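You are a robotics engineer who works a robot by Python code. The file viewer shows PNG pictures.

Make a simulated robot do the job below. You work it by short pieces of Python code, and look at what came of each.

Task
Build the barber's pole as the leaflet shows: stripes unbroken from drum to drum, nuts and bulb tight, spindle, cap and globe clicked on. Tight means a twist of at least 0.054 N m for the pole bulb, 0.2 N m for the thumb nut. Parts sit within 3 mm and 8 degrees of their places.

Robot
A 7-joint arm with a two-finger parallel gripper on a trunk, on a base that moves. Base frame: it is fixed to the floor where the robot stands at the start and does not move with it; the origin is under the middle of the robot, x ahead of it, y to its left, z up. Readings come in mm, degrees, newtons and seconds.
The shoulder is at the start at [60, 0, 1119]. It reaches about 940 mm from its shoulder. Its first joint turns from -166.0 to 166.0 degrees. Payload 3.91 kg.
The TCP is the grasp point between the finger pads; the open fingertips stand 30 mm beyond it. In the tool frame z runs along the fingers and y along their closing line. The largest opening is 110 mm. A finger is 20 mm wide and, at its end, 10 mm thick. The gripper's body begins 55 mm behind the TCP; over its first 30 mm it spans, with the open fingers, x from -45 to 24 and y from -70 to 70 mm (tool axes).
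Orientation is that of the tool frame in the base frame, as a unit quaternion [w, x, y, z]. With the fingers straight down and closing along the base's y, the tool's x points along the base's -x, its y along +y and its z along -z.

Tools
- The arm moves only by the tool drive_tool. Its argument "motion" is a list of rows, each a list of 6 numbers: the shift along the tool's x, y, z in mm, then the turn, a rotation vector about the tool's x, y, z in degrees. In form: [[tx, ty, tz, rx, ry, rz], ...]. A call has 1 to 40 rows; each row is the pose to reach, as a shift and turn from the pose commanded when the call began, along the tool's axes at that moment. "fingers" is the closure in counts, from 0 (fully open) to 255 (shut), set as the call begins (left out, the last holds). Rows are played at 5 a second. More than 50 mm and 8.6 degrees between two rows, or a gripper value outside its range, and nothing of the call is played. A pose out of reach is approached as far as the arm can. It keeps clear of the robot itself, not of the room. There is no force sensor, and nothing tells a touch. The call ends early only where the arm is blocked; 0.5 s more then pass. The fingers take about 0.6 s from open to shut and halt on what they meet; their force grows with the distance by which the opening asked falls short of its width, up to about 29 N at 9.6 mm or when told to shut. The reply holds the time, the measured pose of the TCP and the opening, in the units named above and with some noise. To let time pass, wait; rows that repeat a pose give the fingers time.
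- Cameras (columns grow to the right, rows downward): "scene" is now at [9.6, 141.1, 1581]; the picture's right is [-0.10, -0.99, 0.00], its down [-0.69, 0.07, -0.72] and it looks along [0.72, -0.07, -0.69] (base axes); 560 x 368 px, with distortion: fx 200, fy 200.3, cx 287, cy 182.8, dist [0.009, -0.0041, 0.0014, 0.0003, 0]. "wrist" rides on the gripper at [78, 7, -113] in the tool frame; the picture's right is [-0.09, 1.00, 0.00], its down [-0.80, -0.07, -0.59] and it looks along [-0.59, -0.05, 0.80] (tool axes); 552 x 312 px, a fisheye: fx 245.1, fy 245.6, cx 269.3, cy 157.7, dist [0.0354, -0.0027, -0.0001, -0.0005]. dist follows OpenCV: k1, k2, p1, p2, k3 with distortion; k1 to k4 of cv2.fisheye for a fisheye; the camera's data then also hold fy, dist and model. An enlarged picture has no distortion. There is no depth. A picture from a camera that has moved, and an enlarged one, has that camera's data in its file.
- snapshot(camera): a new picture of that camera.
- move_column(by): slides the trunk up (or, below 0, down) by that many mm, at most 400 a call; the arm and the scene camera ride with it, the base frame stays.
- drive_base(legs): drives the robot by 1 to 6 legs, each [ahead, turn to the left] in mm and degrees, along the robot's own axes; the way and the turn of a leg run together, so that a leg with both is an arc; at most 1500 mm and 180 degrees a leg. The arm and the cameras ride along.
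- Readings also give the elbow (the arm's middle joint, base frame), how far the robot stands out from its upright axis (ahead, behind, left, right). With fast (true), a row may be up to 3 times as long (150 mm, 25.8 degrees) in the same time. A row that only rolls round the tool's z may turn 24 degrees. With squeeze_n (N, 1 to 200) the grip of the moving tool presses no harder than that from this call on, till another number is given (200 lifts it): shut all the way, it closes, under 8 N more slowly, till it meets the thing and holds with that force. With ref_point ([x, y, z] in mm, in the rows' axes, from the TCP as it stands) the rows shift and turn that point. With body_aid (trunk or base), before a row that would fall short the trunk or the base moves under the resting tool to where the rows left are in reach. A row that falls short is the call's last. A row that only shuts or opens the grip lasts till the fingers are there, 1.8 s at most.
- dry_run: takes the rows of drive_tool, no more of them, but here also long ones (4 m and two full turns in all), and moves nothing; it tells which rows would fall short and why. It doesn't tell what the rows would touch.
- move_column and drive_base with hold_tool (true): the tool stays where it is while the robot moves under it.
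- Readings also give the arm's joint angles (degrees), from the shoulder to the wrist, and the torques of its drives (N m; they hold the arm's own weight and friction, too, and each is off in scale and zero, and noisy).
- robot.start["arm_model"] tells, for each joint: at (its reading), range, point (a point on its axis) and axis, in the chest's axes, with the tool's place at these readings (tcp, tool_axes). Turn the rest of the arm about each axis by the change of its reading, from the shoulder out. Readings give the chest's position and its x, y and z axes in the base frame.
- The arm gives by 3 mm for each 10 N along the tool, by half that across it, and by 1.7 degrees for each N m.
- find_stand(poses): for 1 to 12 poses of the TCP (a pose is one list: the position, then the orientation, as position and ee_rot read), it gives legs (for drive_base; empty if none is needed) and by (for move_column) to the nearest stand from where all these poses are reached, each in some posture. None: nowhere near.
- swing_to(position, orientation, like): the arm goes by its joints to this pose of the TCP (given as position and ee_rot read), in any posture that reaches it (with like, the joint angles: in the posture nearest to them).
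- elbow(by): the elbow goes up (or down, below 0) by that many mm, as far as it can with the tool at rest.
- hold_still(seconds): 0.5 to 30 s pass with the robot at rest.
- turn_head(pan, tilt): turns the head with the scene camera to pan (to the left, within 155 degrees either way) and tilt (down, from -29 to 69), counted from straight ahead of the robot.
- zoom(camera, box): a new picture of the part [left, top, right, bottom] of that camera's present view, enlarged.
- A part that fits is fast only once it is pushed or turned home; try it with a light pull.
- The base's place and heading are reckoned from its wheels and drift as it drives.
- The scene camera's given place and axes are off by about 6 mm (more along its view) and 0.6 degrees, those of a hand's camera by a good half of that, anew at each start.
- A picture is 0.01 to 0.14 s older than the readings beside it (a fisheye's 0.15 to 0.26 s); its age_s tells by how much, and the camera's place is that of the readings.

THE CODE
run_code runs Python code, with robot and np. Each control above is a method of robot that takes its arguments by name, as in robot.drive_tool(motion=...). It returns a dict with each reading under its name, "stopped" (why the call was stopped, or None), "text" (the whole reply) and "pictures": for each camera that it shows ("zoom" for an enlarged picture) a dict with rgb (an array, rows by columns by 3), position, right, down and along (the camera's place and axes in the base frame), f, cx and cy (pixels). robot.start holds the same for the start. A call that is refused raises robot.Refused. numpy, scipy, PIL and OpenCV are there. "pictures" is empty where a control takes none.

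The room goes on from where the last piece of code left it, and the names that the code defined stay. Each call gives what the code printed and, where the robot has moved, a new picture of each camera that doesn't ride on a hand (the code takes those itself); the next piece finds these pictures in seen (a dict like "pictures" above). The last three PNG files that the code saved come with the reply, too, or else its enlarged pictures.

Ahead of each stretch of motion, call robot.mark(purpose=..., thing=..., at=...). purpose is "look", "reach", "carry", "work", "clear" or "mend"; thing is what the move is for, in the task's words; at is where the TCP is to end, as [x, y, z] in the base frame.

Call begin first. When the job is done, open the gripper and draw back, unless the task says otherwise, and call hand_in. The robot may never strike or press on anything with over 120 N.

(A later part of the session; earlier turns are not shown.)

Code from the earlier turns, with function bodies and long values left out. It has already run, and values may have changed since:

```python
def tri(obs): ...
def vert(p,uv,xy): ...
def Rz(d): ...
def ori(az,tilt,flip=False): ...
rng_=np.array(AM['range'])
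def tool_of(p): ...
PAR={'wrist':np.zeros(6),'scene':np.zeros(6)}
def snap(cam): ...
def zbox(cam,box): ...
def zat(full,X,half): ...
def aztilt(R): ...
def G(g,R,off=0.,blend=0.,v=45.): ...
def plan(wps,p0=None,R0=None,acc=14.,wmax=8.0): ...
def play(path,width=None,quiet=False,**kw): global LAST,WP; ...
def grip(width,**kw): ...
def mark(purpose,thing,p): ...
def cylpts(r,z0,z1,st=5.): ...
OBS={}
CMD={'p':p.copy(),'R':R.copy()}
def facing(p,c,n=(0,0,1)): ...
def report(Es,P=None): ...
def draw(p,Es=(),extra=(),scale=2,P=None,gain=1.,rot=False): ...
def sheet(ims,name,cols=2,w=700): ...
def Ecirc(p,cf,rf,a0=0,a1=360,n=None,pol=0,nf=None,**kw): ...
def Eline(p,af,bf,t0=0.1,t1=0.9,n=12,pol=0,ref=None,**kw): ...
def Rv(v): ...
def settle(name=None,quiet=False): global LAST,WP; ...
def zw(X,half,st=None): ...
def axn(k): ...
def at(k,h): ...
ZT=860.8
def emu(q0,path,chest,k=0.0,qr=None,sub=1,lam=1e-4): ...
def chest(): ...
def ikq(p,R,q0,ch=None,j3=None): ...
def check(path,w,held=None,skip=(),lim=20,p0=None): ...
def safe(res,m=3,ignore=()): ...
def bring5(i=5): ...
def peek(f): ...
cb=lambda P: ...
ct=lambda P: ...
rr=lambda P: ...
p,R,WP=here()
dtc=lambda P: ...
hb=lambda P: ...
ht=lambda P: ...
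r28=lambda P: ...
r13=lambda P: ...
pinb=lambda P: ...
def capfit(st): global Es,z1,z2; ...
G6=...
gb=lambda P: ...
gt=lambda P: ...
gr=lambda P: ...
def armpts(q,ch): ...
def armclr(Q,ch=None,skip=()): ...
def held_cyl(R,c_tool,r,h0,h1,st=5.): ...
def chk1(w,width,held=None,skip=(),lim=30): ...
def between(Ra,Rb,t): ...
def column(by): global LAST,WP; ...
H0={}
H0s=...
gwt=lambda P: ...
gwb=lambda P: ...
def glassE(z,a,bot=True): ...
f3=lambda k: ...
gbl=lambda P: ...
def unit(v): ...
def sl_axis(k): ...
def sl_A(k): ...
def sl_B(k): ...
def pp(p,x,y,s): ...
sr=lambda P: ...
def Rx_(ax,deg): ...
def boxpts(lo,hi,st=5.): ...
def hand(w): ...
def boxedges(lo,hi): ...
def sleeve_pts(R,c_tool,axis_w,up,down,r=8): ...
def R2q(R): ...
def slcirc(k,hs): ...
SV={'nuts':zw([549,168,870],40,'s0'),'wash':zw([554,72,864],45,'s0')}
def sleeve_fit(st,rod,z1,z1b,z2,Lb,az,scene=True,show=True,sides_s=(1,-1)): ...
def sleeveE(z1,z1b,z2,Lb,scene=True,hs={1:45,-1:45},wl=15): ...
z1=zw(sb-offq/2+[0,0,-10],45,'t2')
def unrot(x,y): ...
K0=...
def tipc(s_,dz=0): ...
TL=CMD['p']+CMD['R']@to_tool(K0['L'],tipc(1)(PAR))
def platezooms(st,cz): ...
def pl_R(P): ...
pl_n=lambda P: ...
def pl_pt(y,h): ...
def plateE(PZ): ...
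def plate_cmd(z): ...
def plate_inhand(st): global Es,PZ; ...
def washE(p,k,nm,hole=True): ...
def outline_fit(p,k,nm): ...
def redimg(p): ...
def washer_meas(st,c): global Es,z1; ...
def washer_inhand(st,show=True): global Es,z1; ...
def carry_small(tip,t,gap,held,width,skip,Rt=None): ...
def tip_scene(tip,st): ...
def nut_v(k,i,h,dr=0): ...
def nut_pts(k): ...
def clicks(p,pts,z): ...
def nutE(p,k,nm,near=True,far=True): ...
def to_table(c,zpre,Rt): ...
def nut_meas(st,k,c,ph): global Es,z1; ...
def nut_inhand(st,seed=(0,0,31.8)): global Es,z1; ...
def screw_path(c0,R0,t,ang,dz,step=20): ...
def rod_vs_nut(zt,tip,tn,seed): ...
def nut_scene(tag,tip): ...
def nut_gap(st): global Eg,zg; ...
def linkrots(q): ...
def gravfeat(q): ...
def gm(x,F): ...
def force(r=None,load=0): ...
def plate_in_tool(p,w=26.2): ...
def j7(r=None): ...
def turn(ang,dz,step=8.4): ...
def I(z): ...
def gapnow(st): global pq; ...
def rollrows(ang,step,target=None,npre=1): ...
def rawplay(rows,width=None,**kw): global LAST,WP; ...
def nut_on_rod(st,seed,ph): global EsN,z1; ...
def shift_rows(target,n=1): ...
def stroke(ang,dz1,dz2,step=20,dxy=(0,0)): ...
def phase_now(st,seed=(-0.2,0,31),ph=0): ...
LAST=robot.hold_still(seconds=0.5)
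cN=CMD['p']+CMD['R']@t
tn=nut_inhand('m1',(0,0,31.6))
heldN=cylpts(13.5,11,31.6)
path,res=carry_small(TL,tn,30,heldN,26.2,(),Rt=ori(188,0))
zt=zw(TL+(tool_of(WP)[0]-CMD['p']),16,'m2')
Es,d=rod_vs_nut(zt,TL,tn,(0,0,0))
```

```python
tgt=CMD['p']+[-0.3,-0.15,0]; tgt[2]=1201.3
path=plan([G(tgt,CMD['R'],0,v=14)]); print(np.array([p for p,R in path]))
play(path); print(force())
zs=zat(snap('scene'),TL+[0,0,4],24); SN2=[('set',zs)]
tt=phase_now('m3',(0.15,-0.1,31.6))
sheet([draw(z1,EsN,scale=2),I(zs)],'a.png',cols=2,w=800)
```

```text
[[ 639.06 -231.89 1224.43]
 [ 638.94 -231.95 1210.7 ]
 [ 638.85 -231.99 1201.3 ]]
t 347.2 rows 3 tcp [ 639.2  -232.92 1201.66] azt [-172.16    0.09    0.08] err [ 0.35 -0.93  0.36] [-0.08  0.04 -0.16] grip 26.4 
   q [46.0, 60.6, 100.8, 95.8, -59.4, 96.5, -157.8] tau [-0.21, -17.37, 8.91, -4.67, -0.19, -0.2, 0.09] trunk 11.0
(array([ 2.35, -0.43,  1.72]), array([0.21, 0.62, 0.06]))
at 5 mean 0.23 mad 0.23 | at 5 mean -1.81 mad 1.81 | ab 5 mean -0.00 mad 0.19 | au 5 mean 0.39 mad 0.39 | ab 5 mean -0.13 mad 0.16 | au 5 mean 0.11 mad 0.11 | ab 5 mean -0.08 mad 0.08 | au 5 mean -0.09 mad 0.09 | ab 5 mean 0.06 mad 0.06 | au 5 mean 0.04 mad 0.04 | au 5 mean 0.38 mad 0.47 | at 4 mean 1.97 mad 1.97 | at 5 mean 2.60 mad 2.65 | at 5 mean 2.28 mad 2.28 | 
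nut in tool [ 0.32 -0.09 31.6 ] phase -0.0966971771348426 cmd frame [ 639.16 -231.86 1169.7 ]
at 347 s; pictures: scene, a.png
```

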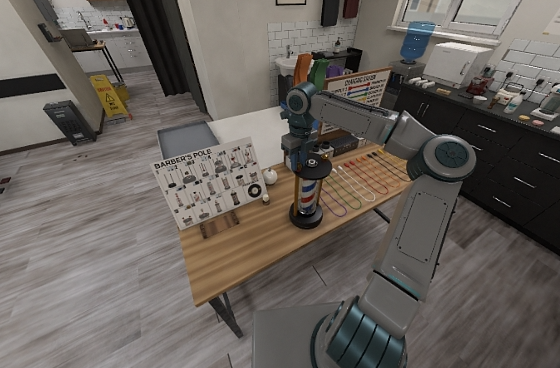

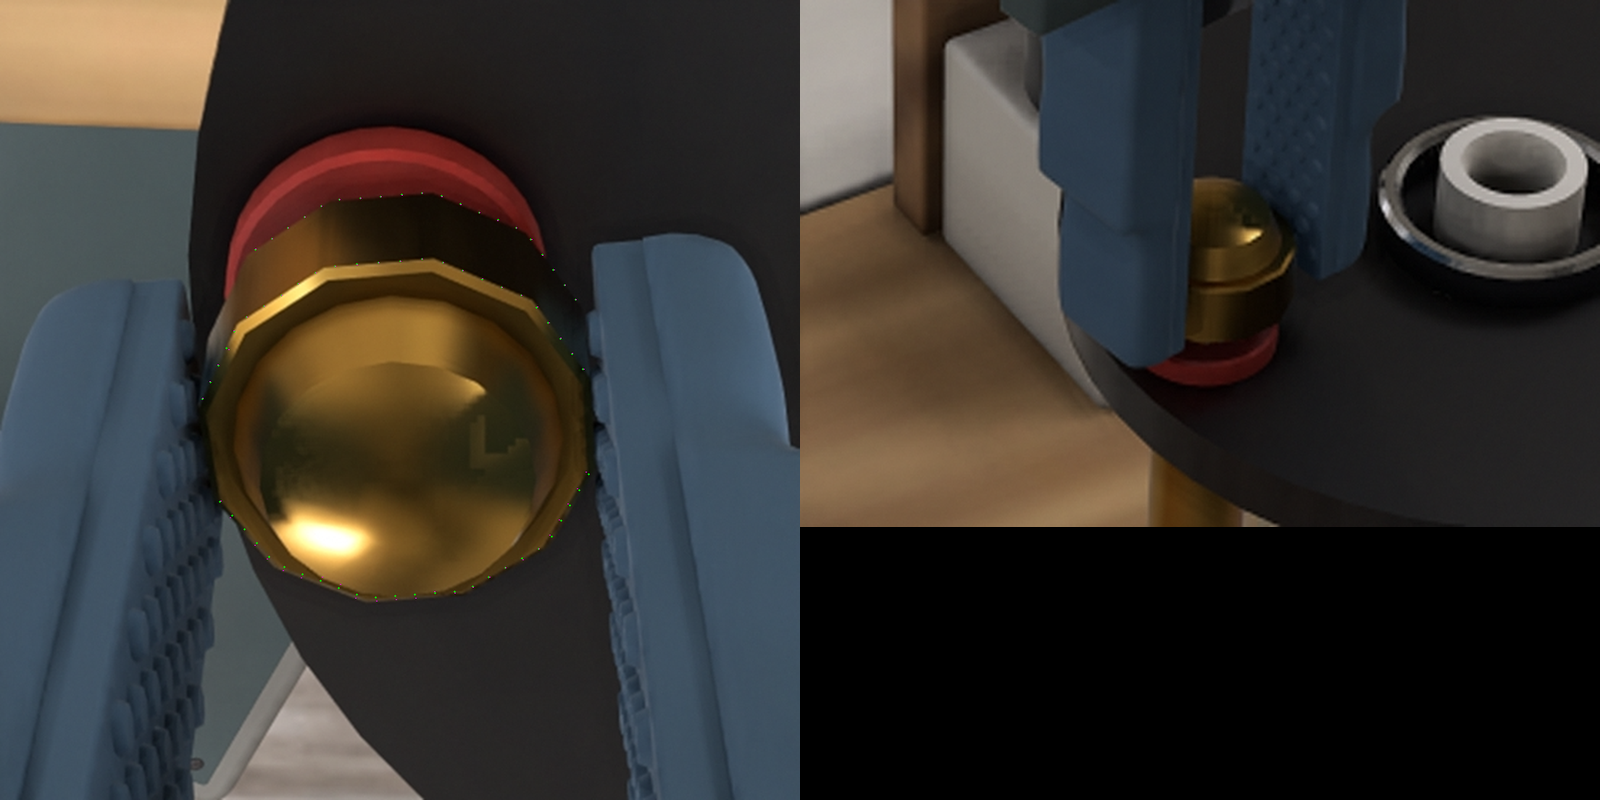

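```python
def rows2path(rows):
    return [(CMD['p']+CMD['R']@np.array(r[:3]),CMD['R']@Rv(np.array(r[3:]))) for r in rows]
tot=357
rows=[[0.,0.,float(1.6*min(1,(i+1)/4)),0.,0.,8.3*(i+1)] for i in range(6)]
a0=rows[-1][5]; n=int(np.ceil((tot-8-a0)/18))
rows+=[[0.,0.,1.6,0.,0.,float(a0+(tot-8-a0)*i/n)] for i in range(1,n+1)]+[[0.,0.,1.9,0.,0.,float(tot)]]
Q=emu(LAST['joint angles'],rows2path(rows),chest()); print(len(rows),Q[-1],armclr(Q))
assert Q[-1][6]<168
mark('work','thumb nut',np.r_[CMD['p'][:2],1197.0])
rawplay(rows)
zs=zat(snap('scene'),TL+[0,0,4],24); SN2.append(('357',zs))
tt=phase_now('m4',(0.3,-0.1,31.6))
sheet([draw(z1,EsN,scale=2),I(zs)],'a.png',cols=2,w=800)
```

```text
24 [ 17.59  18.84  29.81  96.24 -10.    67.58 159.43] [((166, 0), 'nRd'), ((168, 0), 'socket'), ((170, 0), 'plate')]
t 352.5  tcp [ 639.53 -232.39 1201.1 ] azt [-169.22    0.04   -0.04] err [ 0.67 -0.39  1.7 ] [ 0.04  0.01 -0.22] grip 26.3 
  q [15.4, 18.7, 27.2, 95.8, -9.0, 67.7, 158.8] force [-3.66  0.99 -1.27] J7 0.013
at 5 mean 1.23 mad 1.23 | at 5 mean -1.21 mad 1.21 | ab 5 mean 0.45 mad 0.45 | au 5 mean 0.22 mad 0.22 | ab 5 mean -0.13 mad 0.14 | au 5 mean -0.20 mad 0.20 | ab 4 mean 0.71 mad 0.71 | au 5 mean -0.37 mad 0.37 | ab 5 mean 1.59 mad 1.59 | au 5 mean -0.08 mad 0.08 | au 5 mean 0.60 mad 0.68 | at 5 mean 0.39 mad 0.55 | at 5 mean -1.63 mad 1.86 | at 5 mean 2.67 mad 2.83 | 
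nut in tool [ 0.02 -0.11 31.6 ] phase 0.17918480382635948 cmd frame [ 638.85 -231.88 1167.8 ]
at 353 s; pictures: scene, a.png
```

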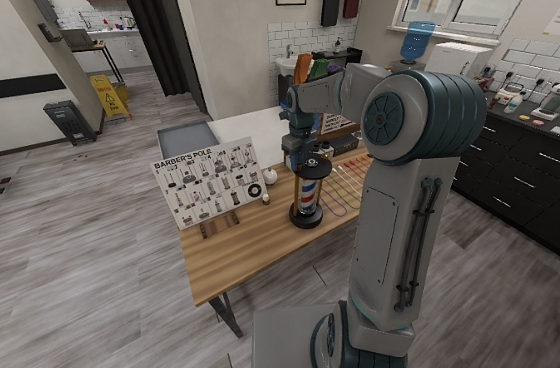

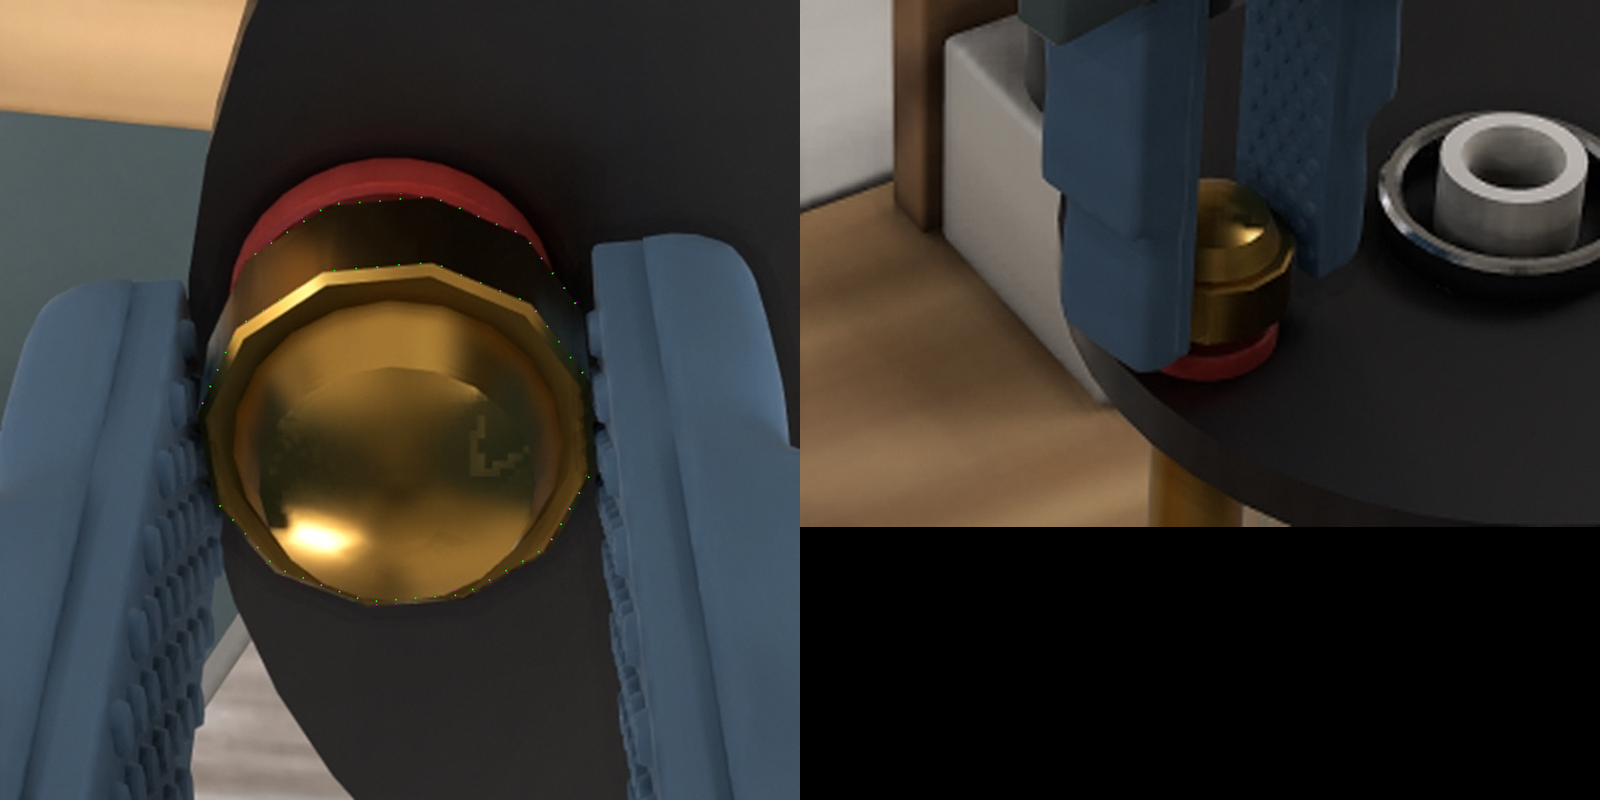

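```python
rawplay(rollrows(-360,23.9,[638.6,-231.4,1201.1],2),34,squeeze_n=200)
tt=phase_now('m5',(0.,0,31.2))
z5=draw(z1,EsN,scale=2)
rawplay([[0.]*6],0,squeeze_n=14)
assert 25<LAST['grip_width']<27.5
rawplay(stroke(360,1.3,0.2,19.5,dxy=(-0.2,-0.5)))
tt=phase_now('m6',(0.,0,31.2))
zs=zat(snap('scene'),TL+[0,0,4],24); SN2.append(('717',zs))
sheet([z5,draw(z1,EsN,scale=2),I(zs)],'a.png',cols=3,w=600)
```

```text
t 356.9  tcp [ 639.43 -231.09 1200.04] azt [-169.01    0.2     0.09] err [ 0.83  0.31 -1.06] [-0.05 -0.19 -0.01] grip 34.4 
  q [45.9, 60.5, 100.8, 95.8, -59.4, 96.4, -161.1] force [ 3.02 -0.83  1.95] J7 0.002
at 5 mean -1.43 mad 1.43 | at 5 mean -3.11 mad 3.11 | ab 2 mean -0.10 mad 0.10 | au 5 mean -0.01 mad 0.05 | ab 5 mean -0.02 mad 0.03 | au 5 mean 0.01 mad 0.03 | ab 5 mean 0.08 mad 0.08 | au 5 mean -0.18 mad 0.18 | ab 5 mean 1.44 mad 1.44 | au 5 mean -0.03 mad 0.03 | au 5 mean -0.21 mad 0.21 | at 5 mean 0.03 mad 0.12 | at 4 mean 0.37 mad 0.43 | at 5 mean 0.47 mad 0.71 | 
nut in tool [-0.41  0.17 31.2 ] phase 0.10937817514715675 cmd frame [ 638.23 -231.65 1169.9 ]
t 357.6  tcp [ 639.17 -231.88 1201.3 ] azt [-168.85    0.16    0.14] err [ 0.57 -0.48  0.2 ] [-0.13 -0.09  0.15] grip 26.3 
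  q [45.9, 60.5, 100.8, 95.8, -59.4, 96.4, -161.2] force [ 0.77 -0.6   0.82] J7 -0.058
t 362.0  tcp [ 640.02 -232.19 1198.64] azt [-168.92    0.14    0.14] err [ 1.62 -0.29 -0.96] [-0.13 -0.06  0.08] grip 26.1 
  q [16.2, 18.8, 28.4, 95.9, -9.6, 67.7, 159.1] force [-0.24 -0.47 -0.52] J7 0.022
at 5 mean -0.36 mad 0.36 | at 5 mean -2.34 mad 2.34 | ab 5 mean 0.45 mad 0.45 | au 5 mean 0.27 mad 0.27 | ab 5 mean -0.06 mad 0.06 | au 5 mean 0.05 mad 0.05 | ab 5 mean -0.10 mad 0.10 | au 5 mean -0.08 mad 0.08 | ab 5 mean -0.04 mad 0.05 | au 5 mean -0.15 mad 0.15 | au 5 mean 0.04 mad 0.11 | at 5 mean 0.42 mad 1.00 | at 5 mean -3.19 mad 3.19 | at 4 mean 0.98 mad 1.48 | 
nut in tool [ 0.02 -0.09 31.2 ] phase 0.012132209741992028 cmd frame [ 638.4 -231.8 1168.4]
at 362 s; pictures: scene, a.png
```

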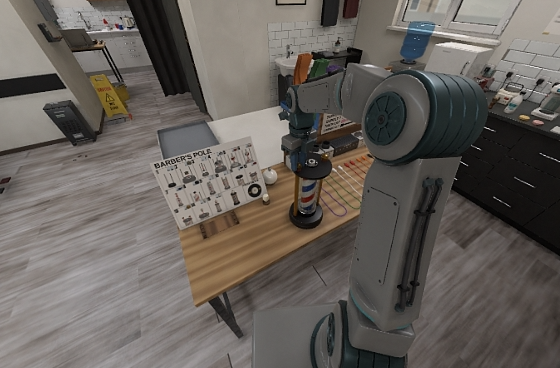

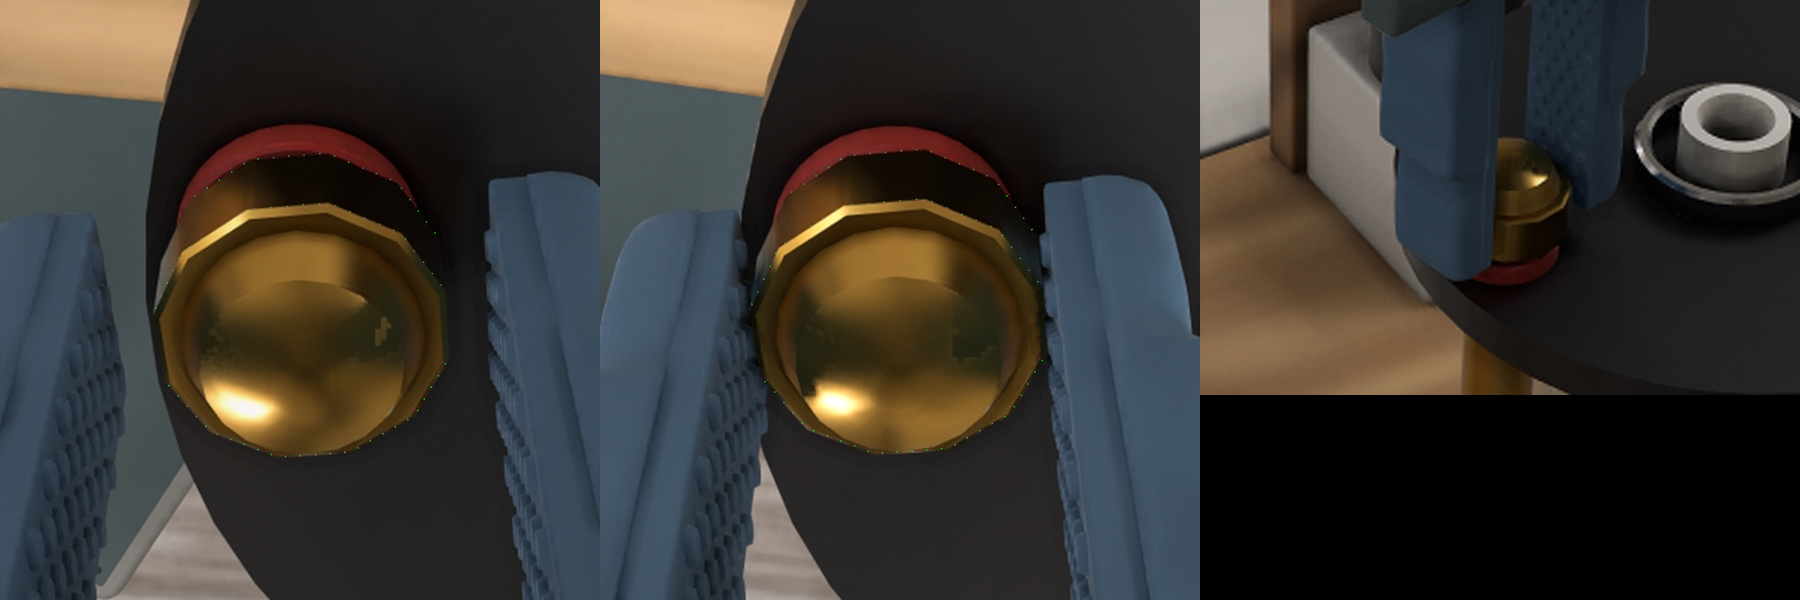

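```python
rawplay(rollrows(-360,23.9,[638.4,-231.5,1199.7],2),34,squeeze_n=200)
rawplay([[0.]*6],0,squeeze_n=14)
assert 25<LAST['grip_width']<27.5
rawplay(stroke(360,1.3,0.2,19.5,dxy=(0,-0.4)))
assert abs(j7())<0.1
zs=zat(snap('scene'),TL+[0,0,4],24); SN2.append(('1077',zs))
rawplay(rollrows(-360,23.9,[638.4,-231.5,1198.3],2),34,squeeze_n=200)
rawplay([[0.]*6],0,squeeze_n=200)
assert 24.5<LAST['grip_width']<27.5
rawplay(stroke(340,1.2,0.1,19.5,dxy=(0,-0.4)))
tt=phase_now('m7',(0.,0,31.2))
zs=zat(snap('scene'),TL+[0,0,4],24); SN2.append(('1417',zs))
sheet([I(SN2[-2][1]),draw(z1,EsN,scale=2),I(zs)],'a.png',cols=3,w=600)
```

```text
t 366.3  tcp [ 638.22 -230.72 1199.41] azt [-169.02    0.06   -0.06] err [-0.18  0.78 -0.29] [ 0.06  0.01 -0.02] grip 34.5 
  q [45.9, 60.4, 100.5, 95.8, -59.2, 96.3, -161.0] force [ 1.6  -0.36  1.34] J7 0.023
t 367.1  tcp [ 639.95 -231.52 1199.74] azt [-169.02    0.1     0.01] err [ 1.55 -0.02  0.04] [-0.02  0.1  -0.02] grip 26.4 
  q [45.9, 60.4, 100.5, 95.7, -59.2, 96.3, -161.2] force [ 1.66 -0.74  1.2 ] J7 -0.007
t 371.5  tcp [ 638.86 -231.65 1198.52] azt [-168.99    0.41    0.33] err [0.46 0.25 0.32] [-0.28 -0.31  0.02] grip 26.2 
  q [16.7, 18.9, 29.1, 96.2, -10.0, 67.2, 159.3] force [ 0.01  0.32 -0.87] J7 0.052
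t 375.8  tcp [ 638.71 -231.37 1198.95] azt [-168.82    0.27    0.22] err [0.31 0.13 0.65] [-0.18 -0.21  0.18] grip 34.4 
  q [45.9, 60.7, 100.7, 96.1, -59.6, 96.3, -161.1] force [ 1.27 -1.27  1.03] J7 0.032
t 376.4  tcp [ 638.88 -231.68 1198.87] azt [-168.86    0.29    0.24] err [ 0.48 -0.18  0.57] [-0.21 -0.19  0.14] grip 26.1 
  q [45.9, 60.6, 100.7, 96.0, -59.6, 96.3, -161.1] force [ 2.18 -0.88  0.78] J7 -0.048
t 380.6  tcp [ 639.16 -231.22 1197.92] azt [-148.98    0.18    0.07] err [0.76 0.68 0.92] [-0.15  0.11  0.02] grip 26.1 
  q [18.7, 19.4, 31.7, 96.2, -11.1, 67.5, 140.2] force [2.35 1.69 0.51] J7 0.042
at 5 mean -1.41 mad 1.41 | at 5 mean -3.19 mad 3.19 | ab 2 mean 0.07 mad 0.07 | au 5 mean -0.05 mad 0.13 | ab 5 mean -0.28 mad 0.28 | au 5 mean 0.13 mad 0.13 | ab 5 mean -0.17 mad 0.17 | au 5 mean -0.02 mad 0.02 | ab 5 mean -0.08 mad 0.09 | au 5 mean 0.04 mad 0.04 | au 5 mean 0.02 mad 0.25 | at 5 mean -2.07 mad 2.07 | at 5 mean -2.19 mad 2.19 | at 5 mean -0.01 mad 0.72 | 
nut in tool [ 0.26 -0.03 31.2 ] phase 0.41782159250908535 cmd frame [ 638.61 -231.74 1165.8 ]
at 381 s; pictures: scene, a.png
```

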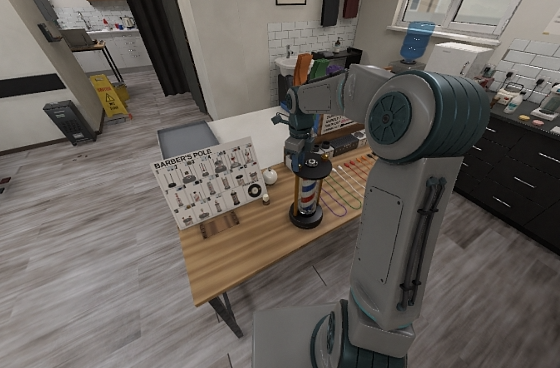

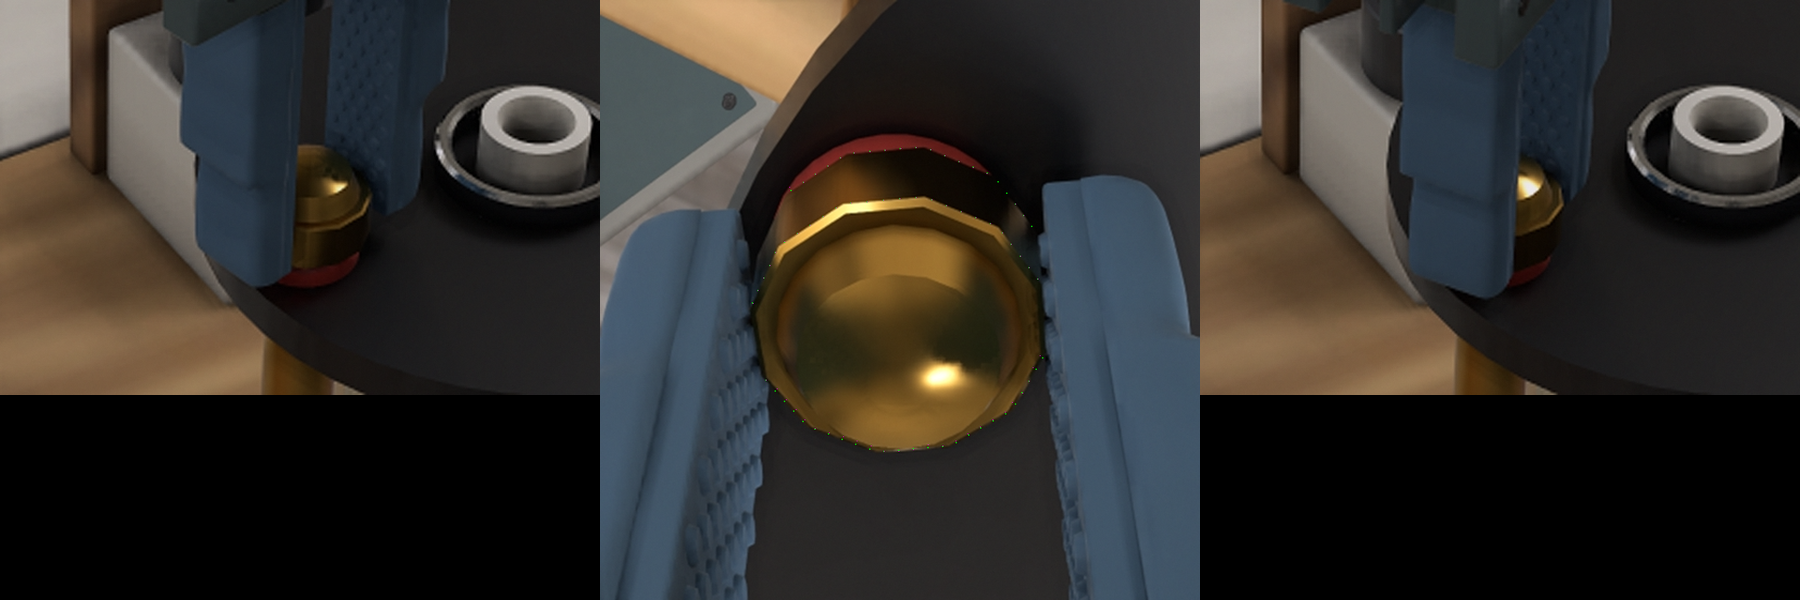

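```python
rawplay([[0,0,0,0,0,a] for a in (10.,20.,27.,30.)])
tt=phase_now('m8',(0.2,0,31.2))
sheet([draw(z1,EsN,scale=2),I(zat(snap('scene'),TL+[0,0,4],24))],'a.png',cols=2,w=700)
```

```text
t 381.8  tcp [ 638.88 -232.62 1197.68] azt [-178.5     0.13    0.11] err [ 0.48 -0.72  0.68] [-0.11  0.07  0.5 ] grip 26.1 
  q [13.8, 18.6, 25.3, 96.1, -8.6, 67.3, 167.7] force [1.87 1.65 0.29] J7 0.242
at 5 mean -1.33 mad 1.33 | at 5 mean -3.06 mad 3.06 | au 5 mean 0.10 mad 0.14 | ab 4 mean -0.01 mad 0.01 | au 5 mean 0.17 mad 0.17 | ab 5 mean -0.16 mad 0.16 | au 5 mean 0.07 mad 0.07 | ab 5 mean -0.20 mad 0.21 | au 5 mean -0.02 mad 0.02 | au 5 mean -0.11 mad 0.49 | at 5 mean 0.29 mad 0.33 | at 3 mean 0.52 mad 0.52 | at 5 mean -0.25 mad 0.38 | 
nut in tool [ 0.29 -0.08 31.2 ] phase 0.6082931869735546 cmd frame [ 638.68 -231.81 1165.8 ]
at 382 s; pictures: scene, a.png
```

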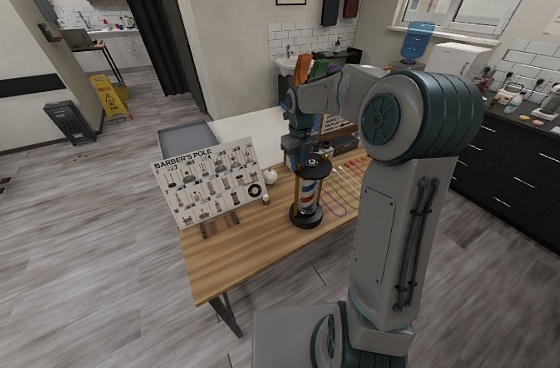

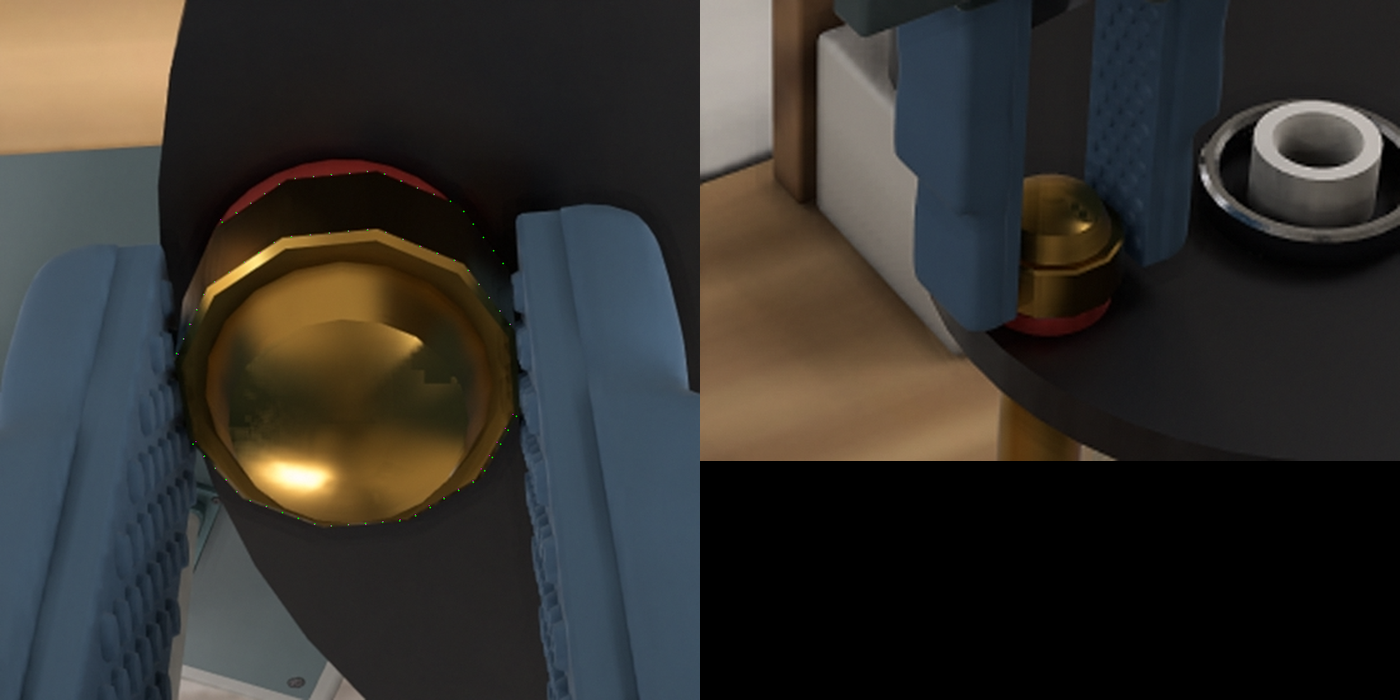

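```python
for a in (4,7,10):
    print(a,robot.dry_run(motion=[[0,0,0,0,0,a/2],[0,0,0,0,0,float(a)]])['text'][:400])
print(rng_)
for j3 in (25,10,0,-15,-30):
    print(j3,ikq(CMD['p'],Rz(-10)@CMD['R'],LAST['joint angles'],j3=j3))
```

```text
4 every row is in reach
7 every row is in reach
10 every row is in reach
[[-164.  164.]
 [ -84.  118.]
 [-147.  147.]
 [   2.  147.]
 [-164.  164.]
 [-115.  115.]
 [-172.  172.]]
25 [  0.4   17.02   7.68  96.62  -2.02  66.49 172.  ]
10 [ -1.64  16.98   5.37  96.6   -1.59  66.5  172.  ]
0 [ -6.04  16.92   0.    96.6   -0.    66.48 170.75]
-15 [-18.1   17.39 -15.    96.6    4.83  66.64 166.55]
-30 [-29.85  18.91 -30.    96.6   10.12  67.2  161.96]
at 382 s; pictures: scene
```

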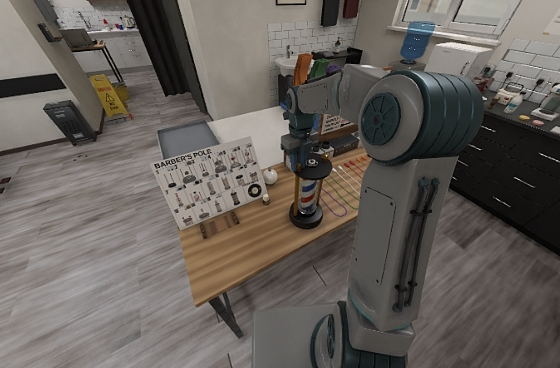

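```python
rawplay([[0,0,0,0,0,a] for a in (3.5,6.5,9.)])
tt=phase_now('m9',(0.2,0,31.2))
sheet([draw(z1,EsN,scale=2),I(zat(snap('scene'),TL+[0,0,4],24))],'a.png',cols=2,w=700)
```

```text
t 382.8  tcp [ 639.43 -231.41 1198.54] azt [172.52   0.1   -0.03] err [1.03 0.49 1.54] [0.05 0.09 0.52] grip 26.2 
  q [2.0, 17.4, 10.3, 96.0, -3.3, 67.0, 172.1] force [-1.21  0.56 -0.78] J7 0.382
at 5 mean -1.24 mad 1.24 | at 5 mean -3.09 mad 3.09 | ab 2 mean 0.18 mad 0.18 | au 5 mean 0.10 mad 0.10 | ab 5 mean -0.04 mad 0.07 | au 5 mean 0.15 mad 0.15 | ab 5 mean -0.16 mad 0.16 | au 5 mean 0.07 mad 0.07 | ab 5 mean -0.24 mad 0.28 | au 5 mean -0.01 mad 0.05 | au 5 mean 0.01 mad 2.78 | at 5 mean 0.32 mad 0.46 | at 5 mean -3.36 mad 3.36 | at 5 mean 0.55 mad 0.55 | 
nut in tool [ 0.43 -0.05 31.2 ] phase 2.340528869612939 cmd frame [ 638.83 -231.91 1165.8 ]
at 383 s; pictures: scene, a.png
```

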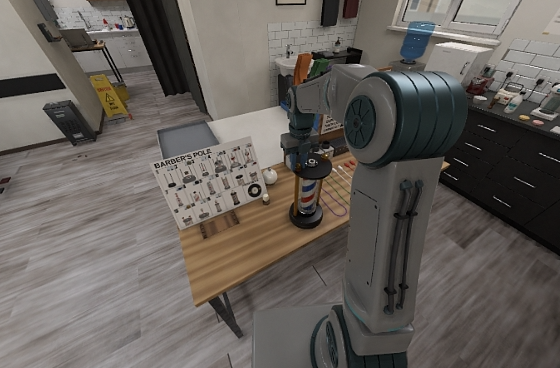

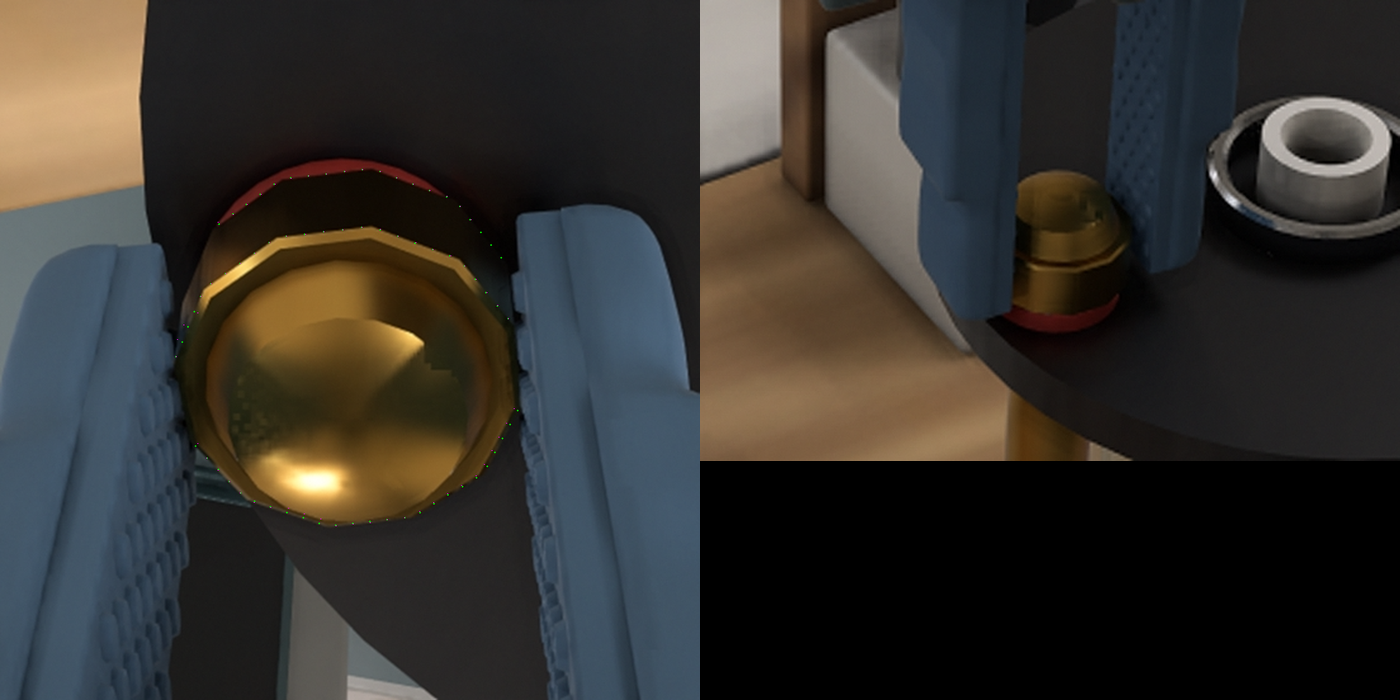

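```python
OBS['nL']=('cyl',TL[0],TL[1],13.6,1165.4,1176.6); OBS['nLd']=('cyl',TL[0],TL[1],11.3,1165.4,1186.5)
S=snap('scene')
B1=zat(S,np.array([795,-165,890.]),40); G1=zat(S,np.array([920,-250,910.]),65)
for nm in ['SV','H0','H0s','G6','K0']:
    d=globals()[nm]; print(nm,type(d),list(d.keys()) if isinstance(d,dict) else '')
ims=[I(B1),I(SV['bulb']),I(H0['bulb']),I(H0s['bulb']),I(G6['bulb']),I(K0['L'])]
sheet(ims,'a.png',cols=3,w=600)
ims=[I(G1),I(SV['globe']),I(H0s['globe']),I(G6['globe'])]
sheet(ims,'b.png',cols=2,w=750)
```

```text
SV <class 'dict'> ['nuts', 'wash', 'globe', 'bulb', 'plate', 'sock']
H0 <class 'dict'> ['bulb', 'slR', 'slL', 'plate', 'pole', 'small']
H0s <class 'dict'> ['bulb', 'slR', 'slL', 'sl', 'plate', 'nuts', 'wash', 'collar', 'globe']
G6 <class 'dict'> ['glass', 'globe', 'bulb', 'gtop']
K0 <class 'dict'> ['L', 'R', 'all', 'base', 's', 'sl']
at 383 s; pictures: a.png, b.png
```

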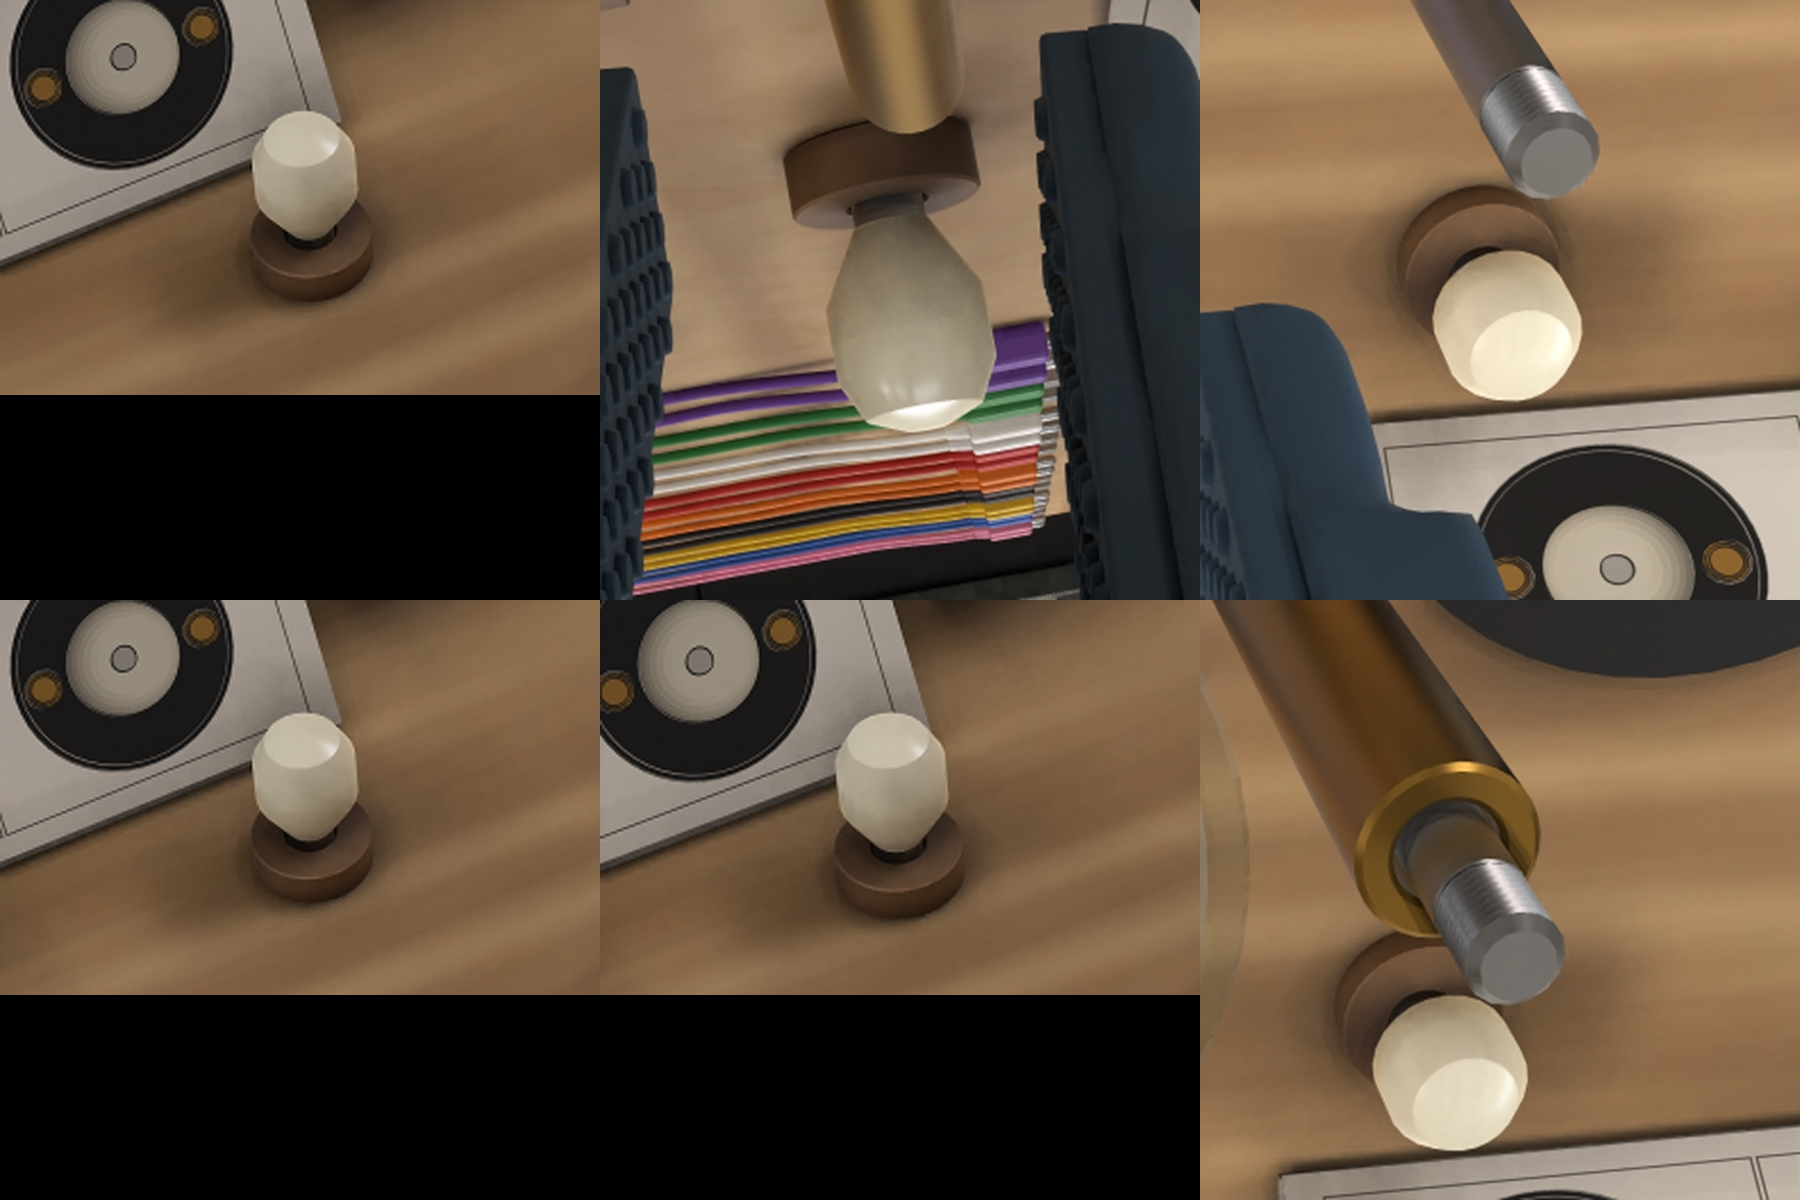

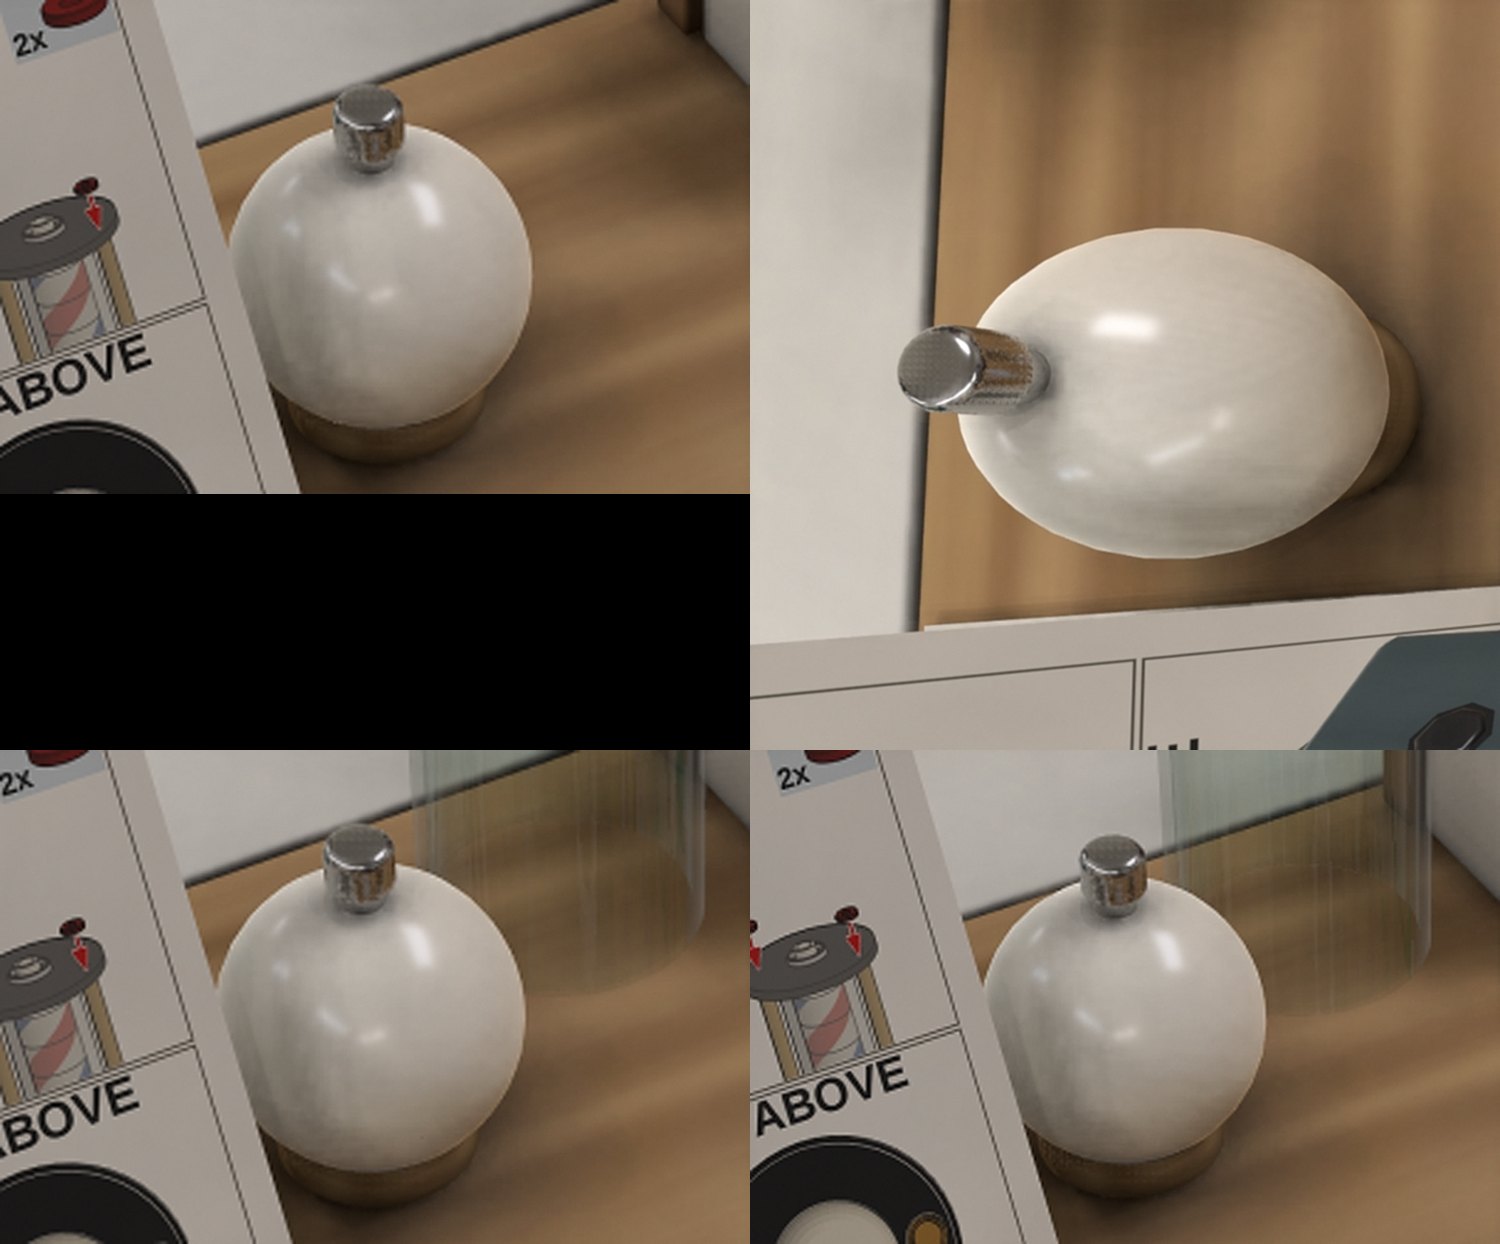

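```python
za=zbox('scene',[180,188,235,226]); zb=zbox('scene',[215,178,270,216])
sheet([I(za),I(zb)],'a.png',cols=2,w=900)
```

```text
at 383 s; pictures: a.png
```

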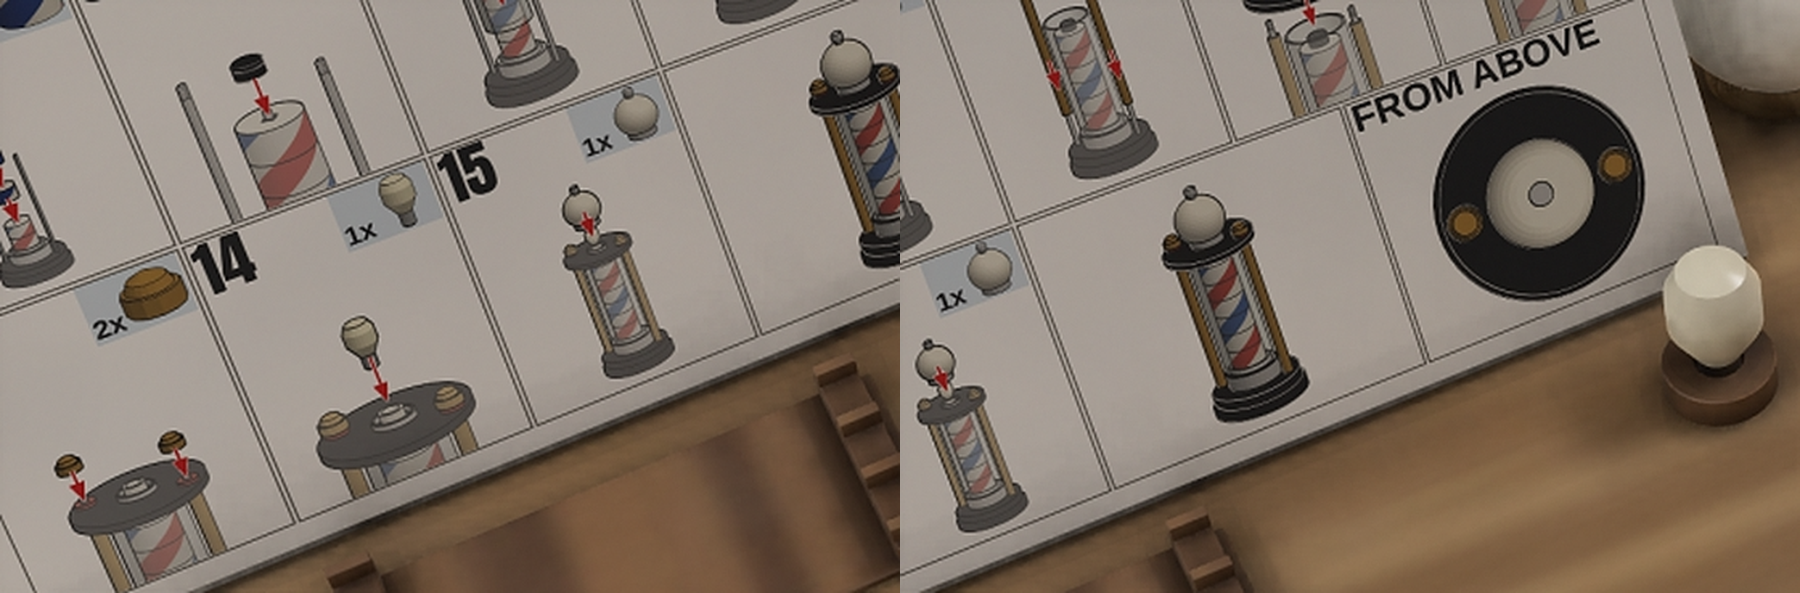

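```python
for nm,p in [('SV',SV['bulb']),('H0',H0['bulb']),('K0',K0['L']),('B1',B1),('H0s',H0s['bulb'])]: print(nm,p['rgb'].shape,p.get('st'),p['position'].round(1),'raw' in p)
s=600/552; ss=600/560
obs=[pp(H0['bulb'],1520-1200,353,s),pp(K0['L'],1465-1200,1103-600,s),pp(SV['bulb'],924-600,412,s)]
print(tri(obs)); print(tri(obs+[pp(B1,302,139,ss)]))
X,_=tri(obs)
for nm,(x,y) in dict(sbL=(184,157),sbR=(371,120),stL=(193,215),stR=(379,180),mL=(253,212),mR=(323,200),w1L=(228,310),w1R=(386,283),w2L=(231,355),w2R=(396,352),tL=(265,420),tR=(384,398)).items():
    p,uv=pp(SV['bulb'],x,y,s); Y,d=vert(p,uv,X[:2]); print(nm,round(Y[2]-ZT,1),round(d,1))
```

```text
SV (552, 552, 3) t0 [627.8 555.7 964.8] True
H0 (552, 552, 3) h0 [ 628.8  -27.4 1355.2] True
K0 (552, 552, 3) k0 [ 628.   -26.  1338.6] True
B1 (369, 560, 3) None [ 145.6  141.3 1615.1] True
H0s (369, 560, 3) None [ 145.5  141.1 1615.8] True
(array([ 796.52, -164.48,  912.11]), array([0.8 , 1.61, 0.83]))
(array([ 796.38, -164.78,  912.24]), array([0.85, 1.64, 0.82, 0.54]))
sbL -1.9 18.2
sbR -2.2 18.0
stL 9.5 18.4
stR 9.5 17.4
mL 10.9 7.1
mR 11.1 6.3
w1L 28.6 15.0
w1R 29.1 15.1
w2L 37.2 16.0
w2R 42.3 14.6
tL 50.4 11.9
tR 50.4 10.8
at 383 s; pictures: none, as the robot has not moved
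```

```python
PAR['bl']=np.array([796.4,-164.7,ZT,0,0.]); PAR['bd']=np.array([15.3,28.8,39.5,11.2,50.3,7.0,12.0]); PAR['bsd']=np.array([796.4,-164.7,ZT,0,0.]); PAR['bsr']=np.array([18.,10.5])
def lathe_sil(p,k,hA,rA,hB,rB,side):
    def ends(P):
        c=at(k,0)(P); n=unit(axn(k)(P)); ha,hb,ra,rb=hA(P),hB(P),rA(P),rB(P)
        v=p['position']-c; vz=v@n; vr=v-vz*n; D=np.linalg.norm(vr); e1=vr/D; e2=np.cross(n,e1)
        m=(rb-ra)/(hb-ha); cs=np.clip((ra+m*(vz-ha))/D,-1,1); e=cs*e1+side*np.sqrt(1-cs*cs)*e2
        return c+n*ha+e*ra,c+n*hb+e*rb,abs(cs)
    return ends
def Econe(p,k,hA,rA,hB,rB,side,**kw):
    f=lathe_sil(p,k,hA,rA,hB,rB,side)
    if f(PAR)[2]>.9: return []
    return [Eline(p,lambda P:f(P)[0],lambda P:f(P)[1],**kw)]
D=lambda i,k='bd':(lambda P:P[k][i])
def bulbE(p,k,top=True,low=True,thr=3):
    a=facing(p,PAR[k][:3]); Es=[]
    for s_ in (1,-1):
        if low: Es+=Econe(p,k,D(6),D(5),D(1),D(0),s_,n=8,t0=.3,thr=thr,name='lo')
        Es+=Econe(p,k,D(1),D(0),D(2),D(0),s_,n=6,thr=thr,name='cy')
        Es+=Econe(p,k,D(2),D(0),D(4),D(3),s_,n=6,thr=thr,name='up')
    if top: Es.append(Ecirc(p,at(k,D(4)),D(3),a-60,a+60,n=16,thr=2,name='top'))
    return Es
views=[SV['bulb'],H0['bulb'],K0['L'],B1]
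ims=[]
for p in views:
    Es=bulbE(p,'bl'); a=facing(p,PAR['bl'][:3])
    ex=[Ecirc(p,at('bsd',D(1,'bsr')),D(0,'bsr'),a-80,a+80,n=20),Ecirc(p,at('bsd',0),D(0,'bsr'),a-80,a+80,n=20)]
    ims.append(draw(p,Es+ex,scale=2))
sheet(ims,'a.png',cols=2,w=800)
```

```text
at 383 s; pictures: a.png
```

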